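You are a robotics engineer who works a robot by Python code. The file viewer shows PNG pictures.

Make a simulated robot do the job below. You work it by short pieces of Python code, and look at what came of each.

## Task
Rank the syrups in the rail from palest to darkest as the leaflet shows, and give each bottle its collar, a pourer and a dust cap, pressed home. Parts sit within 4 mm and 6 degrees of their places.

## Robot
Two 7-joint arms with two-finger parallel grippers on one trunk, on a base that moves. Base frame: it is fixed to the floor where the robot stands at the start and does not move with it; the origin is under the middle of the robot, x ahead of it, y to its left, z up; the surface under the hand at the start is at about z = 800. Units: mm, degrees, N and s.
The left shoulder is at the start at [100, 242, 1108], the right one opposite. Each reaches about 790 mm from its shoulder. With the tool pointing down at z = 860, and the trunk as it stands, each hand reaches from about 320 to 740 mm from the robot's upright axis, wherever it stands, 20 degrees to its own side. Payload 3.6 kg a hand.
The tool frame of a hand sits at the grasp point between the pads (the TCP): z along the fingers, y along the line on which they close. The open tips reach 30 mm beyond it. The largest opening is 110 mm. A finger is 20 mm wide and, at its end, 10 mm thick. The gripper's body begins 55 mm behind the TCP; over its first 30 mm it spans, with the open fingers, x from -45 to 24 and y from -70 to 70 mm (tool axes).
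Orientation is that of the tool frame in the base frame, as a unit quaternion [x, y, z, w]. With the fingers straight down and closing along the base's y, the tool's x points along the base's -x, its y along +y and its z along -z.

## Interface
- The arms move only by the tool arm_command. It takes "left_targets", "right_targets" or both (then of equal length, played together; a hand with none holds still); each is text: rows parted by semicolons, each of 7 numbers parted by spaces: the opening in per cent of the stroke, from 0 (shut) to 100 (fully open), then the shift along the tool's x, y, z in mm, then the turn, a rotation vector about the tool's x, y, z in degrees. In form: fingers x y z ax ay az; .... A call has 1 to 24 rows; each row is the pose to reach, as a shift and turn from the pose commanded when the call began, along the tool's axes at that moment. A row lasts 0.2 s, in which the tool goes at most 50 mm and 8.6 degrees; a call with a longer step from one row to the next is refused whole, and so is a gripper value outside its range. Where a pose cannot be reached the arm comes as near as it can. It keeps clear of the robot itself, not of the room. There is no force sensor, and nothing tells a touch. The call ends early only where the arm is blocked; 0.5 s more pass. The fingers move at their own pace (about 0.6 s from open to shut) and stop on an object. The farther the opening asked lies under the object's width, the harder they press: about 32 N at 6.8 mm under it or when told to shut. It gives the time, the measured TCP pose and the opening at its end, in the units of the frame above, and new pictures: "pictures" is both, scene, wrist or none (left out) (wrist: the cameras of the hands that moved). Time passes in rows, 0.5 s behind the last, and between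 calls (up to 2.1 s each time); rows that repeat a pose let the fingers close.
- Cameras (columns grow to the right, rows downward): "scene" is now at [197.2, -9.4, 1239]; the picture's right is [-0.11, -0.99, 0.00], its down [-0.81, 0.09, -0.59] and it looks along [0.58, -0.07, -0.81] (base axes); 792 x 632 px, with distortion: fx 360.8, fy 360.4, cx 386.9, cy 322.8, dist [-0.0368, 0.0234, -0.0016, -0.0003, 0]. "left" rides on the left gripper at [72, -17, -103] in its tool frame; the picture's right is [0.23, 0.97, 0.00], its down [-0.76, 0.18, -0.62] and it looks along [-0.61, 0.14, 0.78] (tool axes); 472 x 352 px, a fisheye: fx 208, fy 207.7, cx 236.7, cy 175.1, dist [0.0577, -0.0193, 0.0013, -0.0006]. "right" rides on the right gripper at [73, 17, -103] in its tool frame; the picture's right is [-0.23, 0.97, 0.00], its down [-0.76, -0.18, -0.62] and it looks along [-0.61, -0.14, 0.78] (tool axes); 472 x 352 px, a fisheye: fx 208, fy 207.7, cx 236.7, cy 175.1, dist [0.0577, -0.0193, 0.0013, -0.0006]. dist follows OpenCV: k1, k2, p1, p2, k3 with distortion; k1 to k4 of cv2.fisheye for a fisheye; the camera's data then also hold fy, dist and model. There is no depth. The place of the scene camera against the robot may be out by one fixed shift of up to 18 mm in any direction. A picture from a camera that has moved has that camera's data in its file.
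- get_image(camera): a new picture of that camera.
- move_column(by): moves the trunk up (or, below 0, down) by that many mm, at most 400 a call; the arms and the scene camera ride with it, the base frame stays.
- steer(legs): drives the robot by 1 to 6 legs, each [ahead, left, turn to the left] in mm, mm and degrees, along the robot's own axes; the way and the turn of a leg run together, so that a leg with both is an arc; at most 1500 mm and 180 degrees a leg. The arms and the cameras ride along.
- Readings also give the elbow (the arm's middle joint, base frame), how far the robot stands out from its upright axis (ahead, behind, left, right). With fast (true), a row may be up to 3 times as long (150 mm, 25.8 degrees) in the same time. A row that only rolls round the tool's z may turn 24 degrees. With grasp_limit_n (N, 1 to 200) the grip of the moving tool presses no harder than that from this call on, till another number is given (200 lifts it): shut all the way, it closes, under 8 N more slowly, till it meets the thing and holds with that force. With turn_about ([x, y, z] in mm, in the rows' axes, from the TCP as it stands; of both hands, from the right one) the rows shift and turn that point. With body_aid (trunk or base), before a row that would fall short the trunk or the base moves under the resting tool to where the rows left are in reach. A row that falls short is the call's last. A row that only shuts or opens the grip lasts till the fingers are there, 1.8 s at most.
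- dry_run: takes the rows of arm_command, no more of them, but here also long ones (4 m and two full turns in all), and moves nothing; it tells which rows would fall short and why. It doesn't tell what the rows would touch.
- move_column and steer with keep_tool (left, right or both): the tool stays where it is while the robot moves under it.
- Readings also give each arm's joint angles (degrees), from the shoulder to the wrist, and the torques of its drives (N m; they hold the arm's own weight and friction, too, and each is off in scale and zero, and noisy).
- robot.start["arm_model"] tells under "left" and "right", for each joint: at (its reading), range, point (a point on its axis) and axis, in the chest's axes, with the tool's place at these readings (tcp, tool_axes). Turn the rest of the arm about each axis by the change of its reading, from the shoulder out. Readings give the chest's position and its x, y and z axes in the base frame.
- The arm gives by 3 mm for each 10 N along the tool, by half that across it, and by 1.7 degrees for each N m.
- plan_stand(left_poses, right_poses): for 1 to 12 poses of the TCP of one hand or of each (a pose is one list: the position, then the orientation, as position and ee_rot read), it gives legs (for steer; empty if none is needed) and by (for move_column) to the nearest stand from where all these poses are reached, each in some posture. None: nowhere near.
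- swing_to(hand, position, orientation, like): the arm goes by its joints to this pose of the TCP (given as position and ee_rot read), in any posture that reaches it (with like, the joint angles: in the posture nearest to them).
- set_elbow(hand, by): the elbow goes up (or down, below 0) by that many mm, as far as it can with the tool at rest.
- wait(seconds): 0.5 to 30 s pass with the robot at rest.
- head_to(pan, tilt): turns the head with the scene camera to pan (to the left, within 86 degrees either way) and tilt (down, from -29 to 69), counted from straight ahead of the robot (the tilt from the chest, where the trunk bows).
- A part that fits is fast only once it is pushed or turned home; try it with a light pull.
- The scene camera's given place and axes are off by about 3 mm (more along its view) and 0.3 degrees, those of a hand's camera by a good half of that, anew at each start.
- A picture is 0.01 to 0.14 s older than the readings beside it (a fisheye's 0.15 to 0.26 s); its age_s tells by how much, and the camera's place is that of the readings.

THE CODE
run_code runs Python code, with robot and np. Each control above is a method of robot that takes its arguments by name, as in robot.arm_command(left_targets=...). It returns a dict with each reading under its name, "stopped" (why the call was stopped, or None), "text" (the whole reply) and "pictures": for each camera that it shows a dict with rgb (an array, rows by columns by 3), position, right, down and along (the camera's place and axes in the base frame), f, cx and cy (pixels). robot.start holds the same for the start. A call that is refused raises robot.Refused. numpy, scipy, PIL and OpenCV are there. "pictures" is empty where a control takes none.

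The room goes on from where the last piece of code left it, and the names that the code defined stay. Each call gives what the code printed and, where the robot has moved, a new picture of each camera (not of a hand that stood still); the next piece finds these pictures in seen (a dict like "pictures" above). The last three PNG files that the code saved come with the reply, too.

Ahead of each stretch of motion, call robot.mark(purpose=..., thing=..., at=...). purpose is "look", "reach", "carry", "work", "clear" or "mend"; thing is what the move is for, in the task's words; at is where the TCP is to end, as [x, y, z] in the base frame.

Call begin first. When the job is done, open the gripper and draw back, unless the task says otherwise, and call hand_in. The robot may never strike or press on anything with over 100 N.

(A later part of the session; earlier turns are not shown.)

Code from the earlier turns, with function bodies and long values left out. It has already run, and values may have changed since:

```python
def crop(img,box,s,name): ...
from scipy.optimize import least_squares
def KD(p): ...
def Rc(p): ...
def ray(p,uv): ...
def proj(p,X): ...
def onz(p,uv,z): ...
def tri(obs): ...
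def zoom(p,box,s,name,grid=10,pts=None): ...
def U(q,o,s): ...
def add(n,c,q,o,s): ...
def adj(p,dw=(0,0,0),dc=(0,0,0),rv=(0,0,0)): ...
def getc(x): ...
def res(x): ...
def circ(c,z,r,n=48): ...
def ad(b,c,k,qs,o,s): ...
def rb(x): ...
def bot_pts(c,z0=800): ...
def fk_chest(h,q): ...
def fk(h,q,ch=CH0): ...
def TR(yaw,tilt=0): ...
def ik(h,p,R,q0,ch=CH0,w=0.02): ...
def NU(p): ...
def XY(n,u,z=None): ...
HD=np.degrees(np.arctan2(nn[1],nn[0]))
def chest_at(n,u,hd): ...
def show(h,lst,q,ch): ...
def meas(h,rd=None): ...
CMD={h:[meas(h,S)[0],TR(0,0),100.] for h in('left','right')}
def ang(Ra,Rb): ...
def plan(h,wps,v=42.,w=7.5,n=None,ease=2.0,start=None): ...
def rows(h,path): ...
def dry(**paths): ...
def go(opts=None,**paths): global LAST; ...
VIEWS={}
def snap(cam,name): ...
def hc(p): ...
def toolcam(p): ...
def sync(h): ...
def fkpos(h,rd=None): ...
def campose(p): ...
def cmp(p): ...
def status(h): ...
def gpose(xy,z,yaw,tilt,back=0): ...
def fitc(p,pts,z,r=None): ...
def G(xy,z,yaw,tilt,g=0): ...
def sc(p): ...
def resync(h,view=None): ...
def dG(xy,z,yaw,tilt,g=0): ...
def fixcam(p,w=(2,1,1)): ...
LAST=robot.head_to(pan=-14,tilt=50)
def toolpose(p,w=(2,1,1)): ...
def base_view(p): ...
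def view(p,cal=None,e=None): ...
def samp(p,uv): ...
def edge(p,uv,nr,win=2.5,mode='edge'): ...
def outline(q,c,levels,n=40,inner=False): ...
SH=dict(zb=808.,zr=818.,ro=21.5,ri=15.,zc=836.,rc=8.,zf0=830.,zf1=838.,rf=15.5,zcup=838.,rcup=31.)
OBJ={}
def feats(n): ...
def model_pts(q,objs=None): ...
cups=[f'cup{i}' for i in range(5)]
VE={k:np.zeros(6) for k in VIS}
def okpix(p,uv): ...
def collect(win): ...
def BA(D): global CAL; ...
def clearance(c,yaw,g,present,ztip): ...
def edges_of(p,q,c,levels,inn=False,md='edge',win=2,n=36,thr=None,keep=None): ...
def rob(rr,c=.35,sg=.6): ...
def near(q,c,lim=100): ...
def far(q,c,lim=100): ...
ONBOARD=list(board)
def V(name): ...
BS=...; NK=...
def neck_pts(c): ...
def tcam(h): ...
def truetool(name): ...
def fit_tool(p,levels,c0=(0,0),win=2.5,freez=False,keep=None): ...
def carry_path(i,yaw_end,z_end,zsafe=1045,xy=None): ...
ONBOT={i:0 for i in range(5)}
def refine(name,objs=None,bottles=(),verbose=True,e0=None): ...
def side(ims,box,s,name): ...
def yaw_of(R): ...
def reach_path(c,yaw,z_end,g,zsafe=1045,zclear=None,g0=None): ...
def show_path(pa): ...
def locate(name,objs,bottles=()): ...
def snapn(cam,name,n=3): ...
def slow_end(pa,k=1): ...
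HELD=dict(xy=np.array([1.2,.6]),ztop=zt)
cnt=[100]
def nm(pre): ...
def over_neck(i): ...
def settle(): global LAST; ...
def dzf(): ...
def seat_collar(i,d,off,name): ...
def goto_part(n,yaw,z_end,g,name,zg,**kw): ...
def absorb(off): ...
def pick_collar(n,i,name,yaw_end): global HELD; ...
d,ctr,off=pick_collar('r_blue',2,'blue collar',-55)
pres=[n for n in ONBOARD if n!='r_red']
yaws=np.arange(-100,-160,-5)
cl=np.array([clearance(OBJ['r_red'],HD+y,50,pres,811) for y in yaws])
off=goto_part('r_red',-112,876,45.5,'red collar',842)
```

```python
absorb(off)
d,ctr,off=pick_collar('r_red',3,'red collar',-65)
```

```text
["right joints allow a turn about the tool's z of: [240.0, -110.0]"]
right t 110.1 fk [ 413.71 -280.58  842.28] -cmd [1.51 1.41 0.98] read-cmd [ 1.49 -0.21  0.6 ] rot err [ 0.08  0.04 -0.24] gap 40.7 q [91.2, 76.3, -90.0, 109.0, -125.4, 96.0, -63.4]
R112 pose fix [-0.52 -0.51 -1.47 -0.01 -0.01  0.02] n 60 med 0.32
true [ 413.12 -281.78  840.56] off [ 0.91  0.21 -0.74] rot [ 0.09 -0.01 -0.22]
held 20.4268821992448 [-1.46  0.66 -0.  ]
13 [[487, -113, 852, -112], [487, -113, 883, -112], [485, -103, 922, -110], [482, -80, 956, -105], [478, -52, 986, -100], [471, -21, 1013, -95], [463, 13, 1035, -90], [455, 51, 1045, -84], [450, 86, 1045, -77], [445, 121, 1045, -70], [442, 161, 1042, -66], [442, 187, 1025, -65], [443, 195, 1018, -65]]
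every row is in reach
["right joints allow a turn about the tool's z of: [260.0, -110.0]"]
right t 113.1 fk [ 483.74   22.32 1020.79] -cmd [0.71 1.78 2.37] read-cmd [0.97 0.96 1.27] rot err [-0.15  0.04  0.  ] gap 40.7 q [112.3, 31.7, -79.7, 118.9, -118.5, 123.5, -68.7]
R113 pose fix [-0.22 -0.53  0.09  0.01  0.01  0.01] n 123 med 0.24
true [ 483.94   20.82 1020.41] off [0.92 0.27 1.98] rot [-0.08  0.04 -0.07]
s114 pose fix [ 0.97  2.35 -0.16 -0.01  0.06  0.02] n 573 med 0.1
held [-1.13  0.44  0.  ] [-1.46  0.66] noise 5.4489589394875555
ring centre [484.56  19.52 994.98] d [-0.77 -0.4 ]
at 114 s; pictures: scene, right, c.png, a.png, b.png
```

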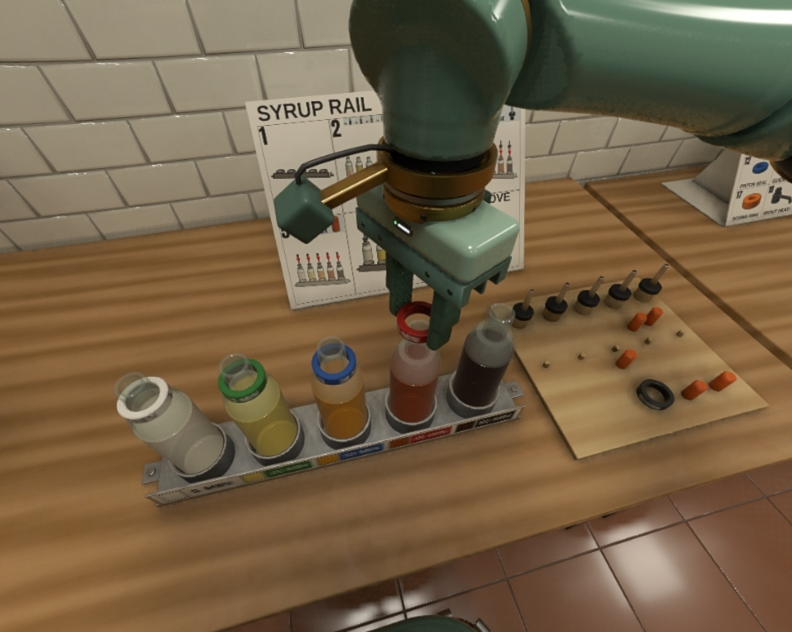

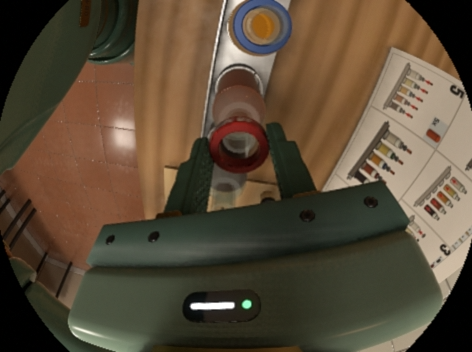

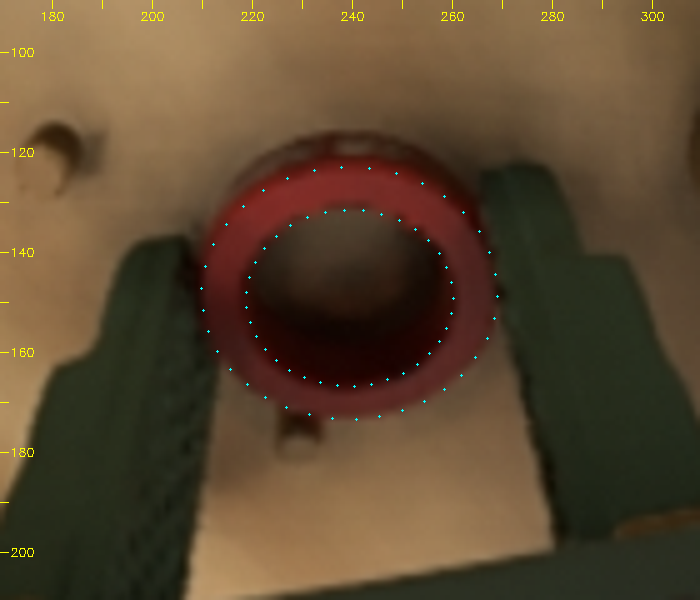

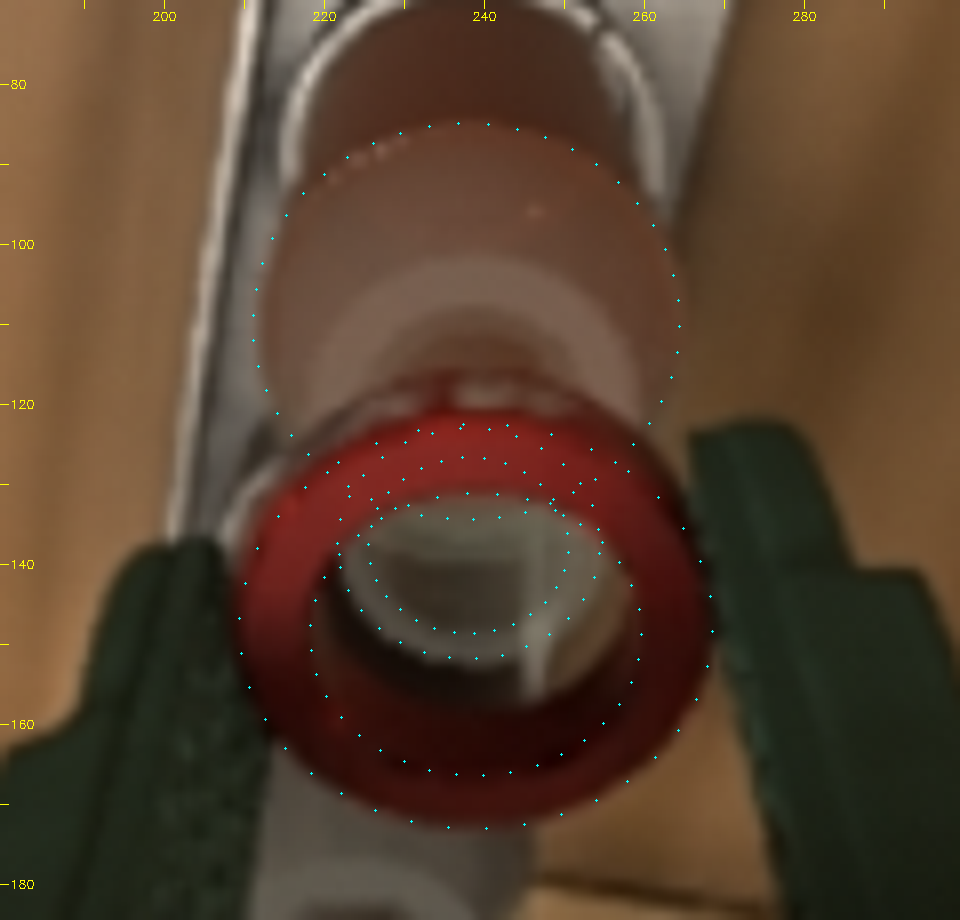

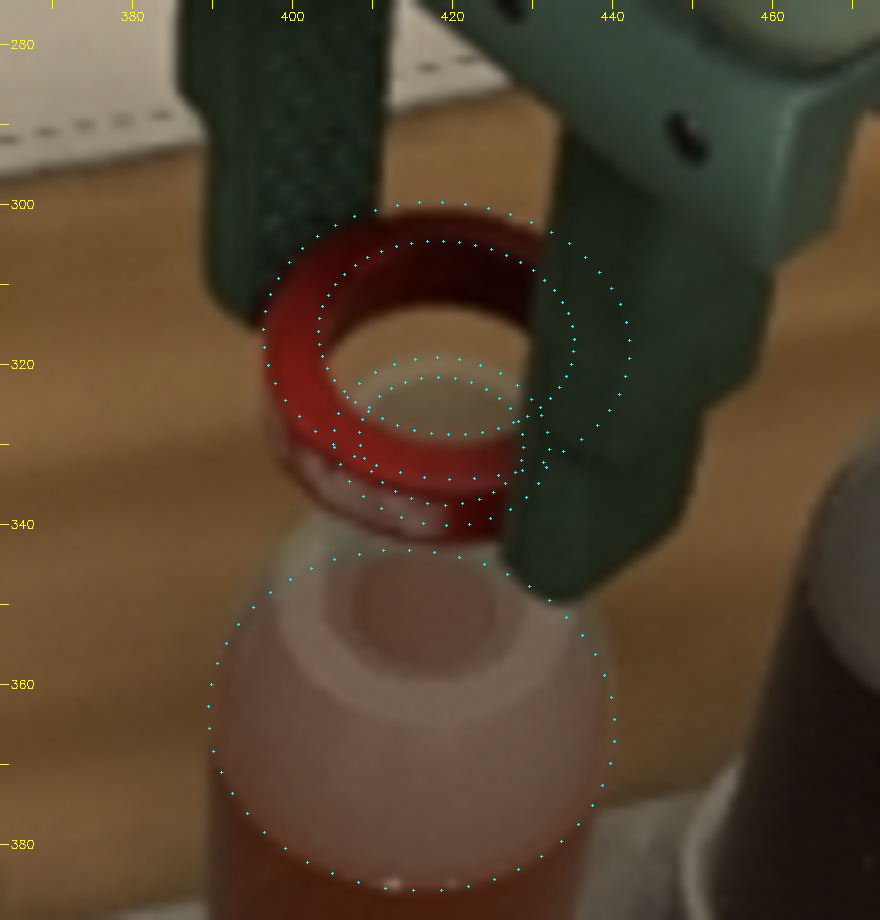

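```python
seat_collar(3,np.array([-.45,-.5]),off-[0,0,.7],'red collar')
pres=[n for n in ONBOARD if n!='r_black']; yaws=np.arange(-40,-135,-5); cl=np.array([clearance(OBJ['r_black'],HD+y,51,pres,811) for y in yaws]); print(yaws,cl)
off=goto_part('r_black',-50,876,46,'black collar',842)
```

```text
["right joints allow a turn about the tool's z of: [270.0, -110.0]"]
right t 114.6 fk [ 484.27   21.32 1005.74] -cmd [1.69 1.28 1.59] read-cmd [2.22 0.66 0.05] rot err [-0.06  0.02 -0.01] gap 40.7 q [110.5, 32.1, -80.6, 119.8, -119.7, 121.9, -67.7]
catch check -0.9634102693365776
["right joints allow a turn about the tool's z of: [260.0, -110.0]"]
right t 115.6 fk [483.49  20.39 982.09] -cmd [0.91 0.34 6.44] read-cmd [ 1.12 -0.14  5.05] rot err [-0.1  -0.02 -0.17] gap 40.7 q [107.7, 32.5, -82.2, 121.0, -121.8, 119.5, -66.0]
press 3.9362214532619646
["right joints allow a turn about the tool's z of: [260.0, -110.0]"]
right t 116.7 fk [484.13  19.93 980.27] -cmd [ 1.56 -0.12  1.12] read-cmd [2.82 0.36 0.35] rot err [-0.07  0.14 -0.22] gap 51.9 q [107.6, 32.5, -82.3, 121.1, -121.8, 119.4, -65.8]
[ -40  -45  -50  -55  -60  -65  -70  -75  -80  -85  -90  -95 -100 -105 -110 -115 -120 -125 -130] [ 2.45  6.08  8.78  5.26  2.48  1.18  1.8   2.47  2.72  2.54  1.93  1.16  2.15  4.76  8.2  12.03 15.91 19.54 22.87]
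13 [[442, 194, 990, -65], [442, 194, 1022, -65], [443, 160, 1044, -63], [438, 118, 1045, -62], [430, 76, 1045, -60], [422, 34, 1043, -58], [412, -5, 1029, -55], [404, -40, 1007, -53], [396, -73, 980, -51], [390, -105, 952, -51], [385, -130, 918, -50], [384, -134, 887, -50], [384, -134, 876, -50]]
every row is in reach
["right joints allow a turn about the tool's z of: [300.0, -40.0]"]
right t 119.8 fk [ 312.56 -265.02  877.09] -cmd [ 3.26 -0.59  1.09] read-cmd [ 2.81 -0.97 -0.8 ] rot err [ 0.06 -0.03 -0.02] gap 51.9 q [106.5, 96.4, -101.5, 128.1, -126.5, 101.1, -129.1]
R115 pose fix [-1.01 -0.32 -1.56  0.02 -0.05 -0.  ] n 105 med 0.09
true [ 310.39 -265.25  875.88] off [ 1.1  -0.82 -0.12] rot [ 0.04 -0.04 -0.07]
at 120 s; pictures: scene, right, a.png
```

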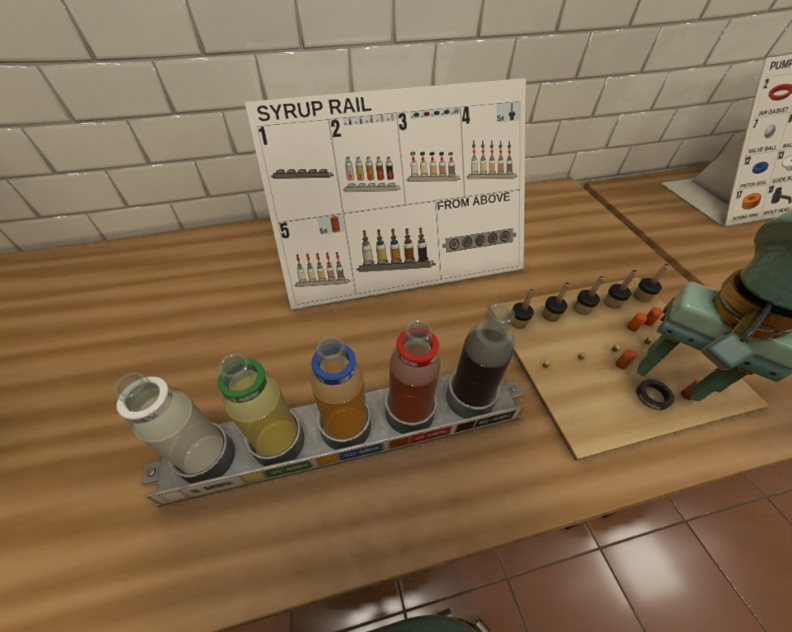

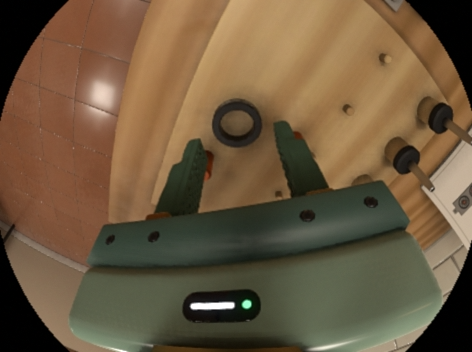

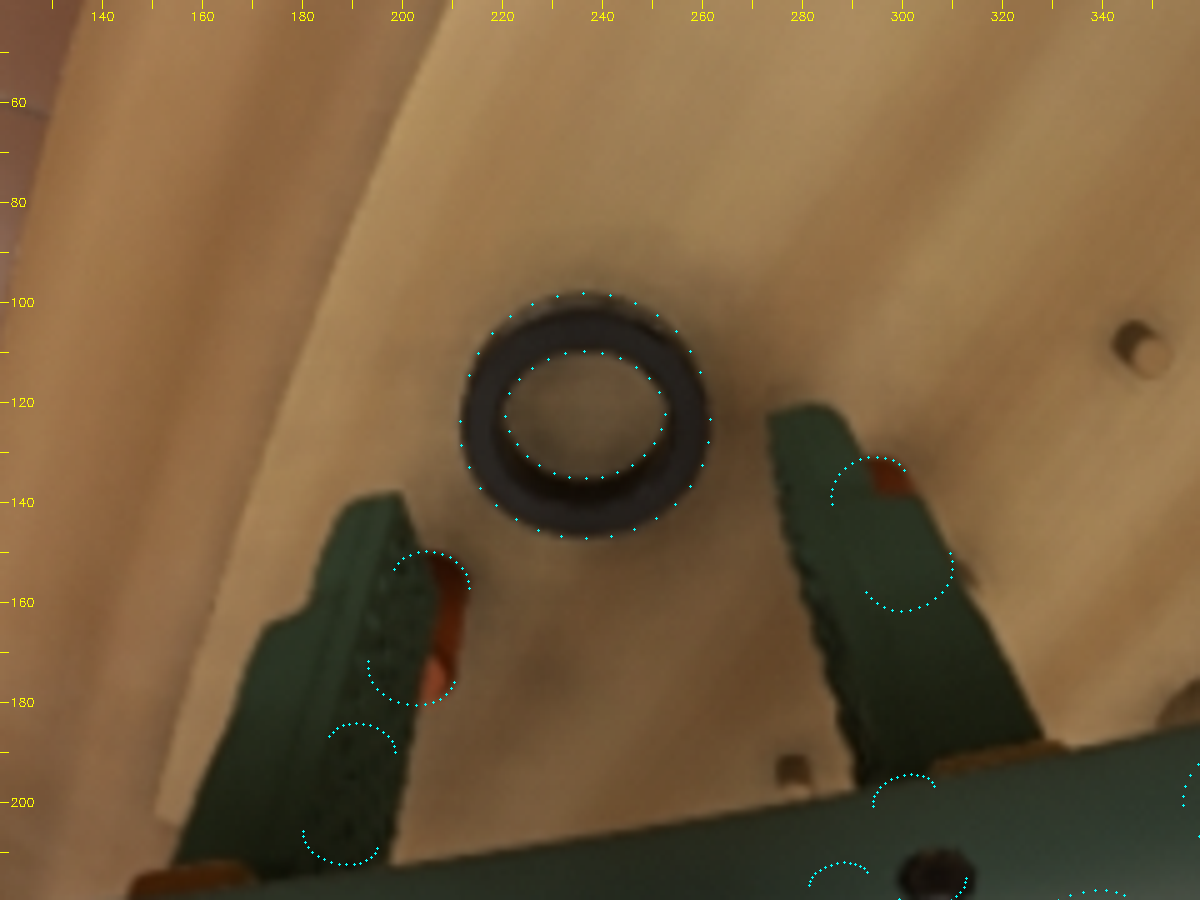

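```python
absorb(off)
d,ctr,off=pick_collar('r_black',4,'black collar',-65)
```

```text
["right joints allow a turn about the tool's z of: [300.0, -40.0]"]
right t 122.3 fk [ 310.33 -262.95  843.32] -cmd [1.41 1.61 2.02] read-cmd [2.19 0.76 0.7 ] rot err [ 0.03  0.   -0.03] gap 40.1 q [102.6, 95.5, -105.0, 127.4, -127.2, 93.0, -124.7]
R116 pose fix [-1.04 -0.78 -1.19  0.01 -0.04 -0.01] n 42 med 0.1
true [ 309.26 -263.96  841.75] off [0.34 0.6  0.45] rot [-0.   -0.01 -0.01]
held 21.616342508394155 [-0.89  0.46  0.  ]
11 [[384, -134, 852, -50], [384, -134, 883, -50], [386, -124, 923, -51], [390, -101, 957, -52], [396, -72, 987, -54], [404, -39, 1012, -55], [412, -3, 1031, -56], [422, 35, 1044, -58], [433, 75, 1040, -61], [442, 101, 1025, -64], [444, 109, 1020, -65]]
every row is in reach
["right joints allow a turn about the tool's z of: [270.0, -90.0]"]
right t 124.9 fk [ 454.86  -57.85 1019.49] -cmd [ 1.18  1.9  -0.13] read-cmd [ 1.72  0.55 -0.22] rot err [0.11 0.06 0.2 ] gap 40.1 q [112.8, 48.0, -80.4, 124.4, -118.1, 124.4, -80.2]
R117 pose fix [-1.2   0.21  0.01  0.01  0.05  0.01] n 124 med 0.22
true [ 454.    -58.21 1019.39] off [ 0.32  1.54 -0.23] rot [ 0.18 -0.06  0.33]
s118 pose fix [ 0.78  2.2  -0.14 -0.    0.05  0.02] n 519 med 0.1
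held [-0.96  0.4   0.  ] [-0.89  0.46] noise 1.0727572251862447
ring centre [454.51 -59.02 992.77] d [-0.33 -1.58]
at 125 s; pictures: scene, right, c.png, a.png, b.png
```

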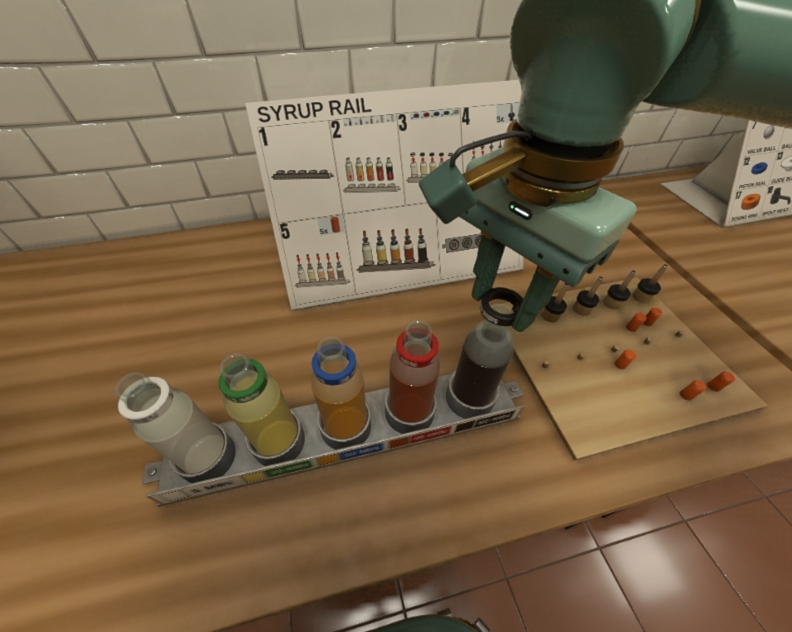

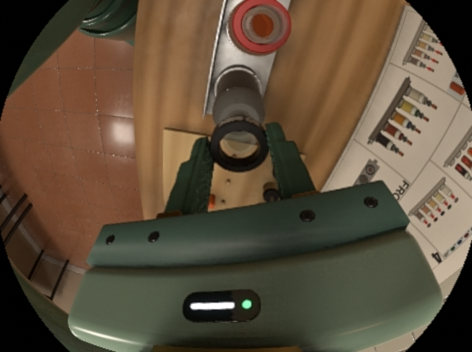

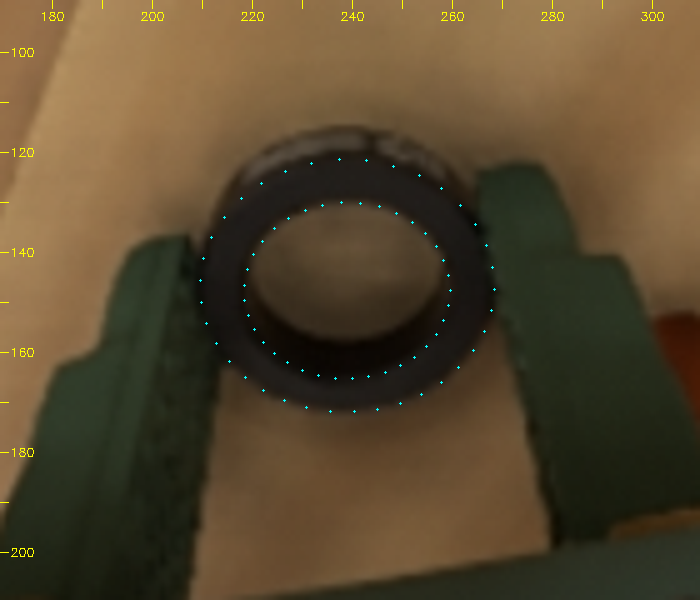

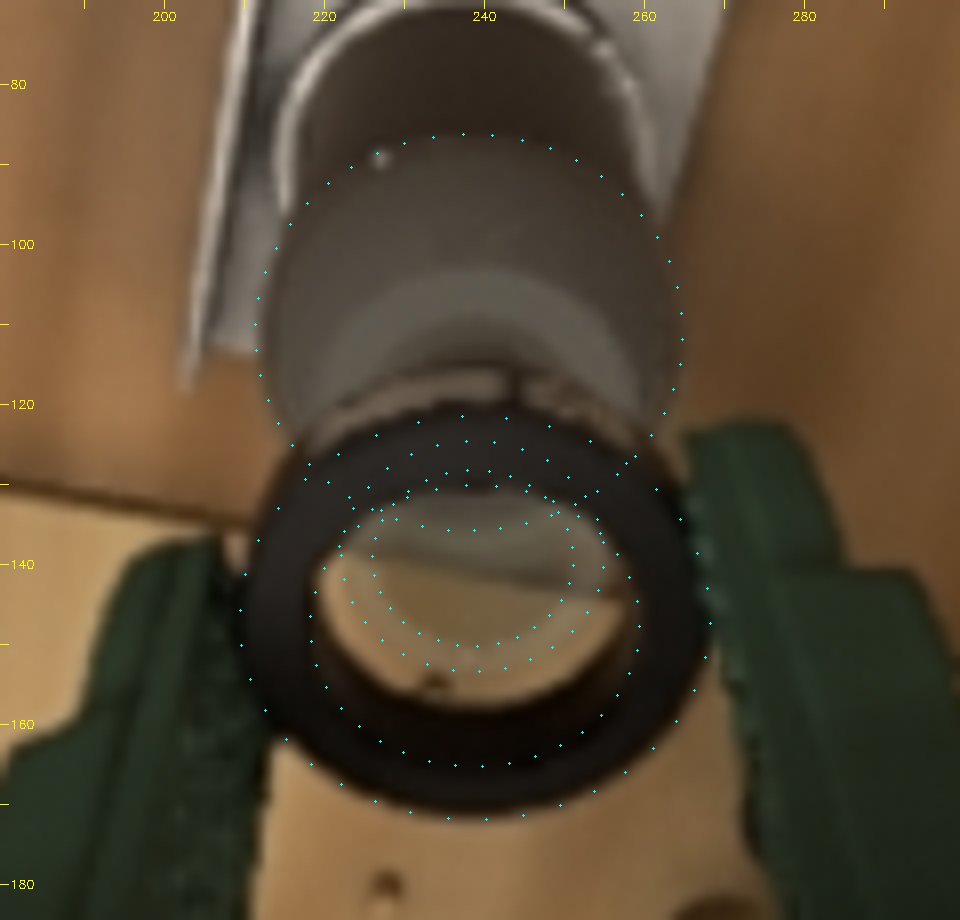

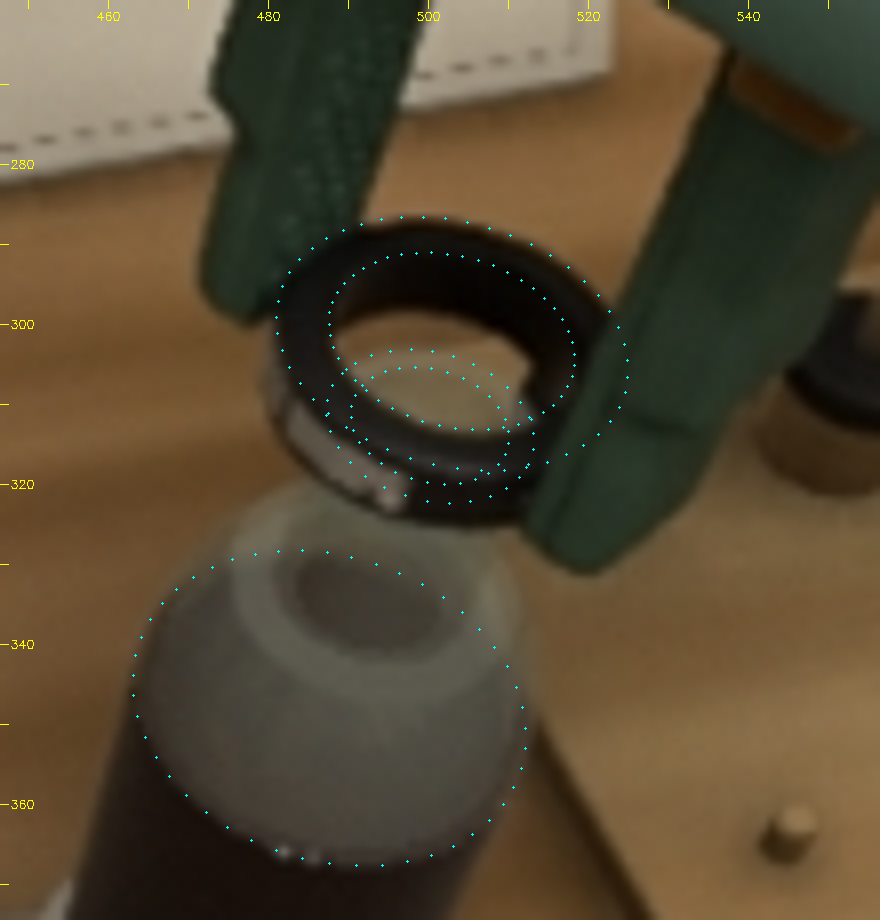

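```python
seat_collar(4,np.array([-.2,-1.7]),off,'black collar')
absorb(off*.5)
off=goto_part('pour0',-65,897,42,'pourer',860)
s=snapn('scene',nm('s'),2)
```

```text
["right joints allow a turn about the tool's z of: [280.0, -100.0]"]
right t 126.5 fk [ 454.6   -60.47 1007.77] -cmd [1.12 0.98 0.93] read-cmd [0.52 1.65 0.55] rot err [ 0.16 -0.04  0.31] gap 40.1 q [111.3, 48.8, -81.0, 125.2, -119.0, 122.9, -79.8]
catch check 0.9468370559815185
["right joints allow a turn about the tool's z of: [280.0, -100.0]"]
right t 127.6 fk [454.46 -59.54 982.22] -cmd [0.98 1.9  3.88] read-cmd [1.42 2.25 3.95] rot err [ 0.2  -0.03  0.32] gap 40.1 q [107.8, 49.2, -82.3, 126.4, -121.2, 119.8, -77.9]
press 4.046459292881082
["right joints allow a turn about the tool's z of: [280.0, -100.0]"]
right t 128.5 fk [453.06 -60.53 981.32] -cmd [-0.41  0.92 -0.53] read-cmd [1.52 2.05 0.05] rot err [ 0.14  0.09 -0.29] gap 51.7 q [107.9, 49.2, -82.3, 126.5, -121.2, 120.0, -77.3]
9 [[445, 108, 993, -65], [445, 108, 1025, -65], [463, 73, 1042, -65], [486, 36, 1041, -65], [509, 11, 1014, -65], [529, -6, 979, -65], [547, -15, 940, -65], [550, -16, 908, -65], [550, -16, 897, -65]]
every row is in reach
["right joints allow a turn about the tool's z of: [300.0, -70.0]"]
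right t 130.7 fk [ 505.77 -214.11  896.88] -cmd [-1.    0.67 -0.12] read-cmd [0.33 0.38 0.1 ] rot err [-0.04  0.27 -0.17] gap 47.0 q [101.6, 57.8, -91.9, 102.3, -124.8, 106.0, -103.7]
R119 pose fix [-0.07 -0.36 -0.56  0.    0.01  0.01] n 108 med 0.1
true [ 506.49 -215.2   896.54] off [-0.28 -0.42 -0.46] rot [-0.17  0.21 -0.16]
at 131 s; pictures: scene, right, a.png
```

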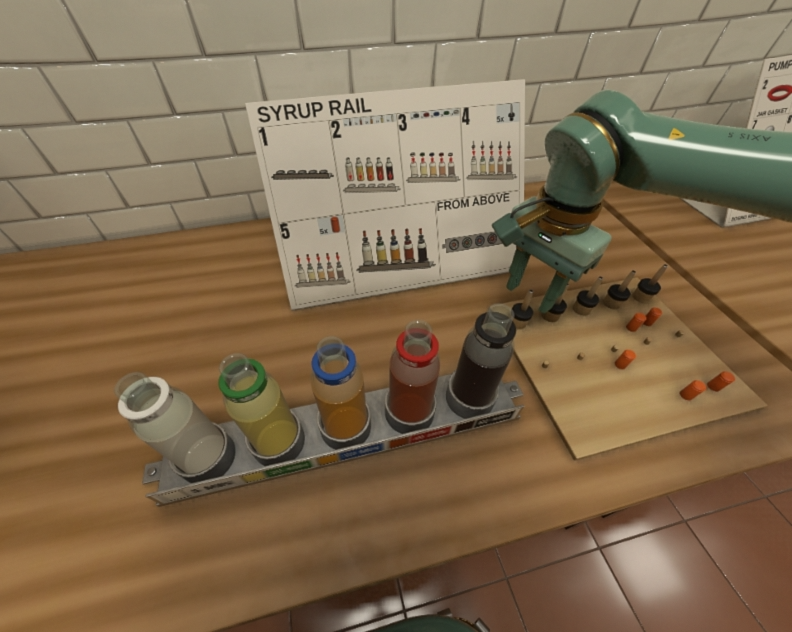

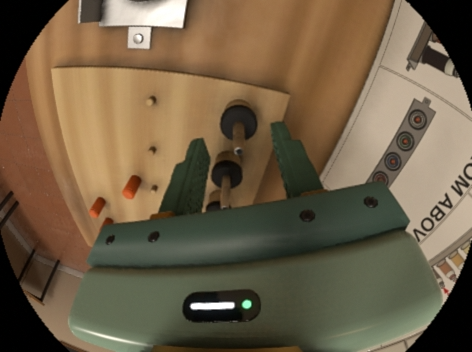

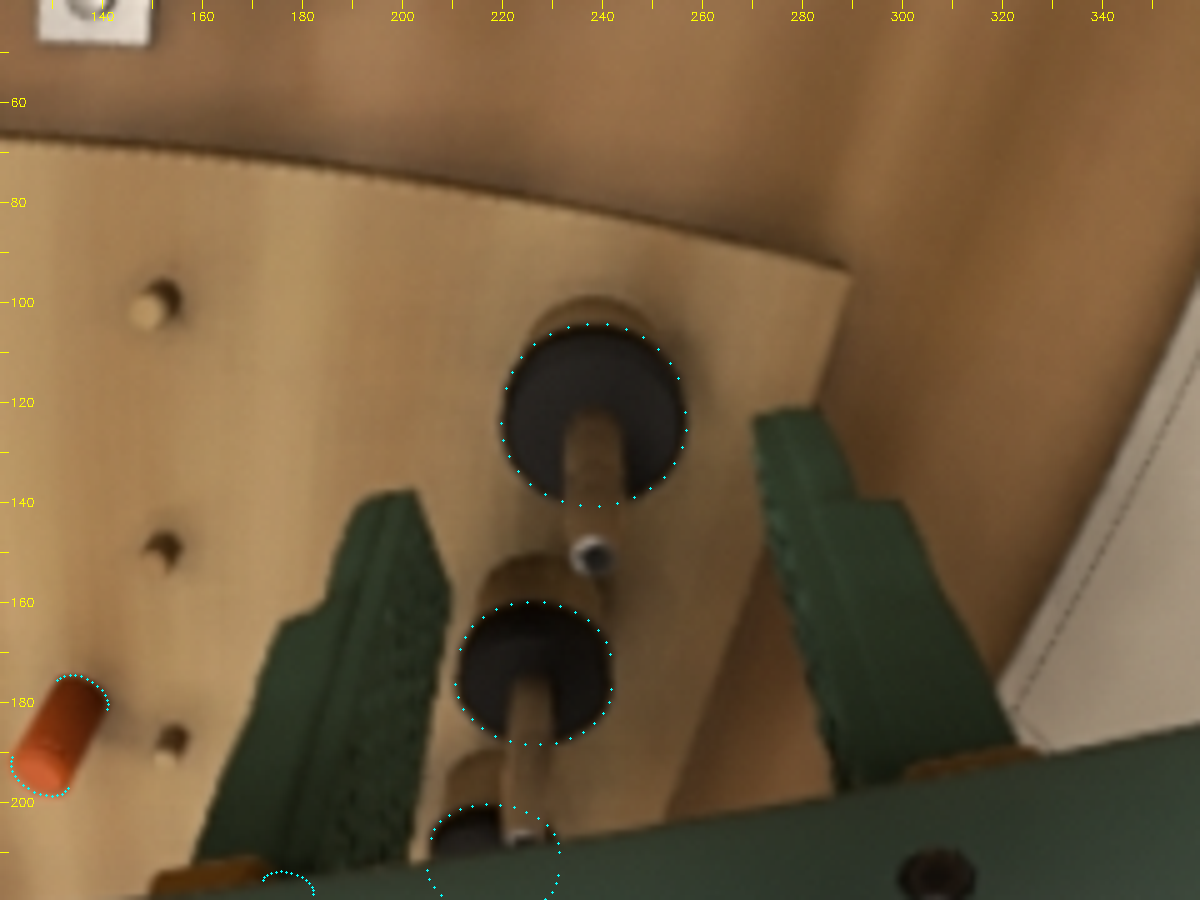

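```python
q=V('R119'); c=OBJ['pour0']
print('socket r',[np.linalg.norm(onz(q,U(p,(120,40),5),810)[:2]-c).round(2) for p in[(594,295),(545,313),(640,313)]])
q1=V('R111'); print('socket r',[np.linalg.norm(onz(q1,U(p,(120,40),5),810)[:2]-OBJ['pour1']).round(2) for p in[(880,300),(905,247),(960,226)]])
X,e=tri([(q,U((594,555),(120,40),5)),(V('R12'),U((1196,471),(100,20),4.5)),(V('R111'),U((918,45),(120,40),5)),(V('s18'),U((180,195),(500,255),5.5))]); print('tip',X,X[:2]-c,e)
def refit_bottles(names,ids):
    out={}
    for i in ids:
        x=NK[i].copy()
        for win in(2,1.3):
            Dd=[]
            for k in names:
                p=VIEWS[k];qq=V(k)
                for a,b,kp in[('zl','rl',near(qq,x,100))]+([('zt','rn',far(qq,x,80)),('zt','rni',None)] if ONBOT[i]<2 else []):
                    o=edges_of(p,qq,x,[(BS[a],BS[b])],win=win if a=='zl' else min(win,1.5),thr=2,keep=kp,n=48)
                    if len(o): Dd.append((qq,BS[a],BS[b],o))
            x=least_squares(lambda x:np.concatenate([rob(np.sum((proj(qq,np.c_[x+np.c_[np.cos(o[:,0]),np.sin(o[:,0])]*r,np.full(len(o),z)])-o[:,2:4])*o[:,4:6],1)) for qq,z,r,o in Dd]),x).x
        out[i]=x
    return out
sn=f's{cnt[0]}'; refine(sn,cups+[n for n in ONBOARD if n[:3]=='cap'],e0=VE['s18'].copy())
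o0=refit_bottles(['s18'],range(5)); o1=refit_bottles([sn],range(5))
for i in range(5): print(i,o0[i]-NK[i],o1[i]-NK[i])
zoom(VIEWS[sn],(100,290,530,450),3.6,'a.png',pts=proj(V(sn),np.vstack([neck_pts(c) for c in NK])))
```

```text
socket r [np.float64(14.06), np.float64(13.83), np.float64(13.74)]
socket r [np.float64(51.34), np.float64(44.23), np.float64(46.35)]
tip [ 509.31 -251.99  844.71] [  2.54 -37.21] [array([ 9.3, 13.4]), array([-13.2,  18.3]), array([-16.3, -52.1]), array([7.1, 5. ])]
s120 pose fix [ 0.83  2.36  0.14 -0.01  0.04  0.02] n 256 med 0.1
0 [-0.05 -0.02] [0.5  0.32]
1 [-0.33 -0.24] [0.18 0.3 ]
2 [-0.22 -0.38] [0.33 0.09]
3 [-0.35 -0.5 ] [0.15 0.06]
4 [-0.64 -0.69] [-0.04 -0.5 ]
at 131 s; pictures: a.png
```

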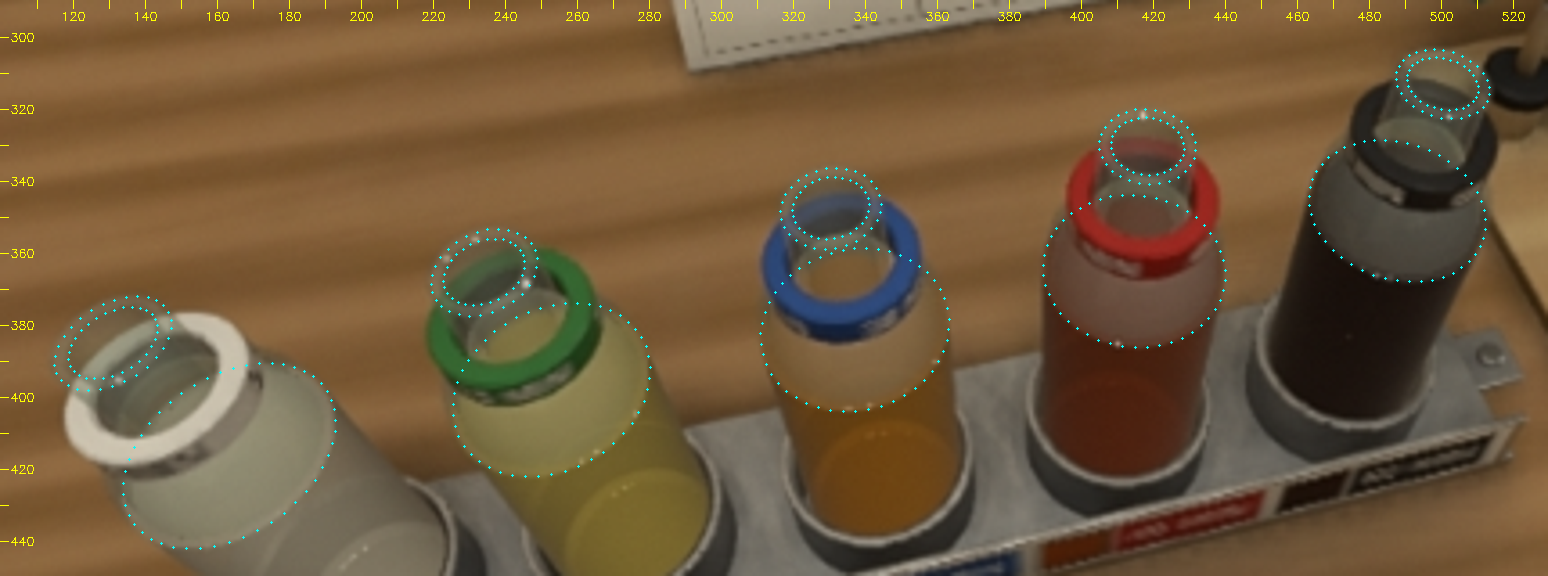

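```python
X,e=tri([(q,U((594,555),(120,40),5)),(V('R12'),U((1196,471),(100,20),4.5)),(V('s18'),U((180,195),(500,255),5.5))]); print('tip',X,X[:2]-c,e)
absorb(off)
def fit_flange(p,zt,c0=(0,0),free=False):
    tc=tcam('right'); x=np.r_[c0,0.]; h=SH['zf1']-SH['zf0']
    for w in(2.5,1.5,1.2):
        L=[(zt+x[2],SH['rf']),(zt+h+x[2],SH['rf'])]; o=outline(tc,x[:2],L,60)
        t,gm,_=edge(p,o[:,2:4],o[:,4:6],w); m=gm>4; o=o[m]; uv=o[:,2:4]+t[m,None]*o[:,4:6]
        def rs(x): return np.r_[rob(np.sum((proj(tc,np.c_[x[:2]+np.c_[np.cos(o[:,0]),np.sin(o[:,0])]*SH['rf'],zt+h*o[:,1]+x[2]])-uv)*o[:,4:6],1)),x[2]/(3 if free else .01)]
        x=least_squares(rs,x).x
    return x,outline(tc,x[:2],[(zt+x[2],SH['rf']),(zt+h+x[2],SH['rf'])],40)[:,2:4]
def grip_pourer(n):
    global HELD
    Rr=CMD['right'][1]; g=CMD['right'][2]; tg=np.r_[OBJ[n]-Rr[:2,:2]@[0,.4],859.3]
    pa=plan('right',[(tg,None,g)],v=18); pa+=[(tg,Rr,0)]
    go(right=pa); assert 28<LAST['right_finger_gap']<33
    ONBOARD.remove(n)
    a=nm('R'); v=snapn('right',a,2); tt,off=locate(a,ONBOARD)
    zt=tt[0][2]-SH['zf1']; x,pts=fit_flange(v,zt); print('held',zt,x)
    HELD=dict(xy=x[:2],ztop=zt,view=a)
    zoom(v,(190,95,290,215),7,'c.png',pts=np.vstack([pts,proj(tcam('right'),circ(x[:2],zt-41.5,3,12))]))
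grip_pourer('pour0')
```

```text
tip [ 506.62 -215.24  879.48] [-0.15 -0.46] [array([-0.1,  0.4]), array([-0.7, -0.1]), array([-0.3, -0.2])]
["right joints allow a turn about the tool's z of: [300.0, -70.0]"]
right t 133.3 fk [ 506.9  -215.21  860.2 ] -cmd [ 0.53 -0.41  0.9 ] read-cmd [1.43 0.2  1.2 ] rot err [-0.14  0.21 -0.16] gap 30.3 q [96.9, 57.2, -92.3, 101.1, -125.8, 100.8, -101.6]
R121 pose fix [-0.    0.07 -0.71  0.02  0.01  0.01] n 48 med 0.17
true [ 506.89 -214.9   859.48] off [ 0.52 -0.09  0.18] rot [-0.14  0.3  -0.11]
held 21.310835737135108 [ 0.04  0.38 -0.  ]
at 133 s; pictures: scene, right, c.png
```

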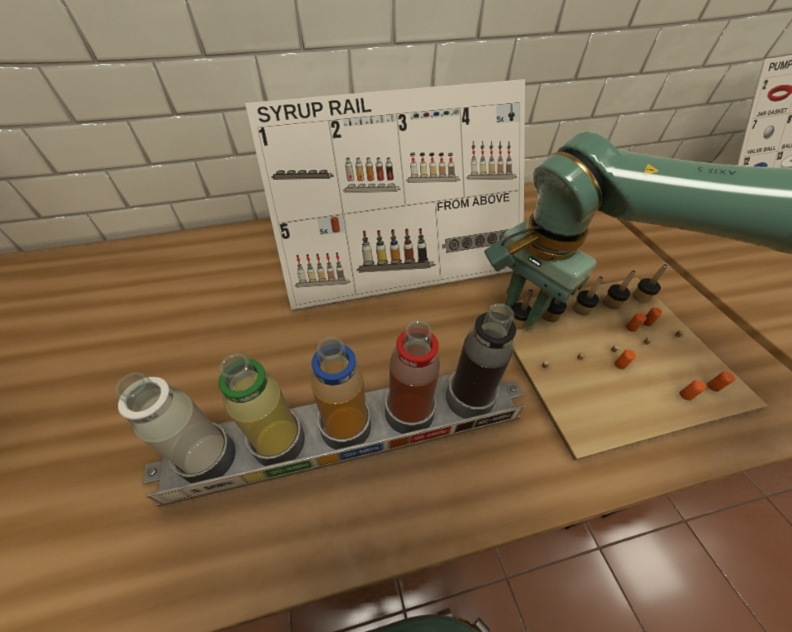

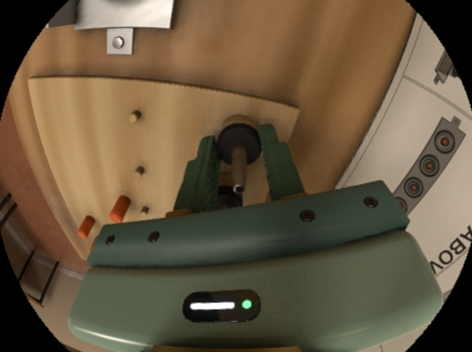

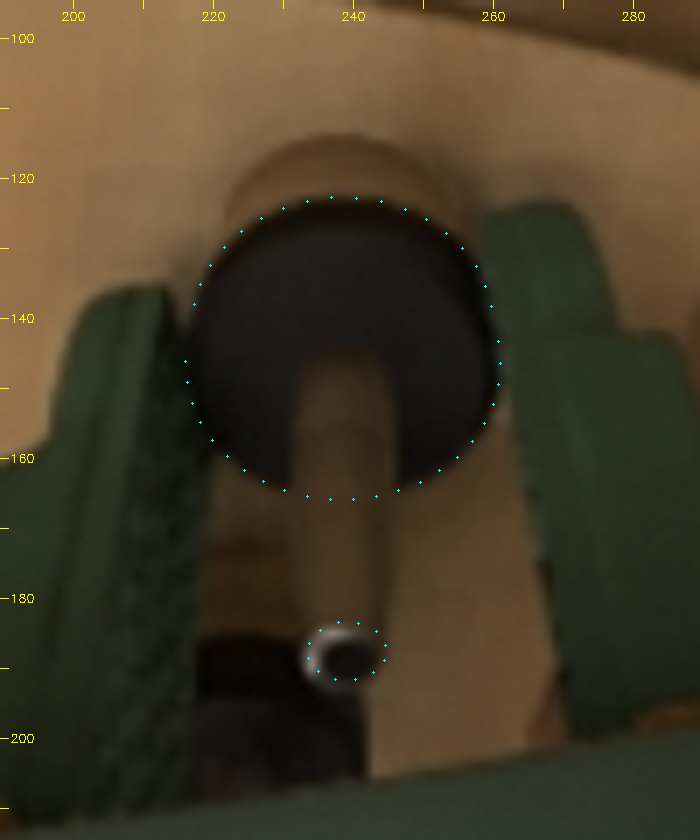

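```python
def carry_path(i,yaw_end,z_end,zsafe=1045,xy=None,lift=45,v=45):
    p0,Rs,_=CMD['right']; n0,u0=NU(p0); y0=yaw_of(Rs)
    Re=TR(HD+yaw_end); e=NK[i] if xy is None else xy; tg=e-Re[:2,:2]@HELD['xy']; n1,u1=NU(tg)
    f=lambda a:TR(HD+y0+(yaw_end-y0)*a)
    um=max(u0+12,min(u0+70,-25)); ub=min(max(um+50,45),u1-45); fr=lambda u:.15+.85*(u-u0)/(u1-u0)
    w=[(p0+[0,0,lift],None,0),(XY(n0+(n1-n0)*.2,um,zsafe-60),f(fr(um)*.8),0),(XY(n0+(n1-n0)*.6,ub,zsafe),f(fr(ub)),0)]
    if u1>150: w+=[(XY(n1,u1-45,zsafe),f(.97),0)]
    w+=[(np.r_[tg,z_end],Re,0)]
    return plan('right',w,v=v,w=8,ease=2.5)
def over_neck_p(i,plug=None):
    a=nm('R'); v=snapn('right',a,3); b=nm('s'); s=snapn('scene',b,2)
    tt,off=locate(a,cups+ONBOARD,[j for j in(i-1,i,i+1) if 0<=j<5]); refine(b,cups+ONBOARD,[j for j in range(5) if j!=i],e0=VE['s18'].copy())
    zt=HELD['ztop']; x,pts=fit_flange(v,zt,c0=HELD['xy']); print('held',x,HELD['xy'])
    ctr=tt[0]+tt[1]@np.r_[(x[:2]+HELD['xy'])/2,zt]; low=ctr+tt[1][:,2]*22; d=NK[i]-low[:2]; print('flange top',ctr,'d',d)
    mdl=np.vstack([circ(ctr,ctr[2],SH['rf'],30),circ(ctr,ctr[2]-7.3,SH['rf'],30),circ(ctr-tt[1][:,2]*41.5,ctr[2]+41.5,3,10)]+([circ(low,ctr[2]-7.3-plug[0],plug[1],24)] if plug else []))
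    zoom(v,(190,75,290,200),8,'a.png',pts=np.vstack([proj(V(a),mdl),proj(V(a),neck_pts(NK[i]))]))
    u=proj(V(b),ctr-[0,0,15]).round().astype(int)
    zoom(s,(u[0]-50,u[1]-50,u[0]+50,u[1]+55),9,'b.png',pts=proj(V(b),np.vstack([neck_pts(NK[i]),mdl])))
    zoom(s,(u[0]-50,u[1]-50,u[0]+50,u[1]+55),9,'c.png')
    return d,ctr,off,a,b
pa=carry_path(0,-5,1038.5,zsafe=1060); show_path(pa); t=dry(right=pa); print(t); assert t.startswith('every')
robot.mark(purpose="carry",thing="pourer",at=[*NK[0].round(1),1010])
go(right=pa); settle()
d,ctr,off,a,b=over_neck_p(0)
```

```text
17 [[550, -16, 868, -65], [550, -16, 895, -65], [547, -14, 937, -64], [536, -9, 980, -59], [520, 4, 1020, -55], [498, 26, 1051, -52], [480, 65, 1060, -47], [470, 108, 1060, -41], [462, 152, 1060, -34], [457, 196, 1060, -28], [453, 241, 1060, -23], [450, 285, 1060, -17], [448, 330, 1060, -12], [446, 375, 1060, -9], [445, 416, 1057, -6], [445, 439, 1043, -5], [445, 447, 1038, -5]]
every row is in reach
["right joints allow a turn about the tool's z of: [320.0, -50.0]"]
right t 137.2 fk [ 577.51  255.62 1039.78] -cmd [0.37 0.89 1.28] read-cmd [0.87 1.37 0.9 ] rot err [ 0.04 -0.14 -0.04] gap 30.3 q [121.5, -14.8, -86.1, 73.1, -111.1, 115.4, -124.0]
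R122 pose fix [-0.28 -0.43 -0.63  0.    0.05 -0.  ] n 299 med 0.11
true [ 577.36  255.28 1038.79] off [0.23 0.55 0.29] rot [ 0.13 -0.13 -0.06]
s123 pose fix [ 0.83  2.36 -0.22  0.01  0.06  0.03] n 485 med 0.11
held [ 0.03  0.47 -0.  ] [0.04 0.38]
flange top [ 577.56  255.73 1017.48] d [-0.35 -0.68]
at 138 s; pictures: scene, right, a.png, b.png, c.png
```

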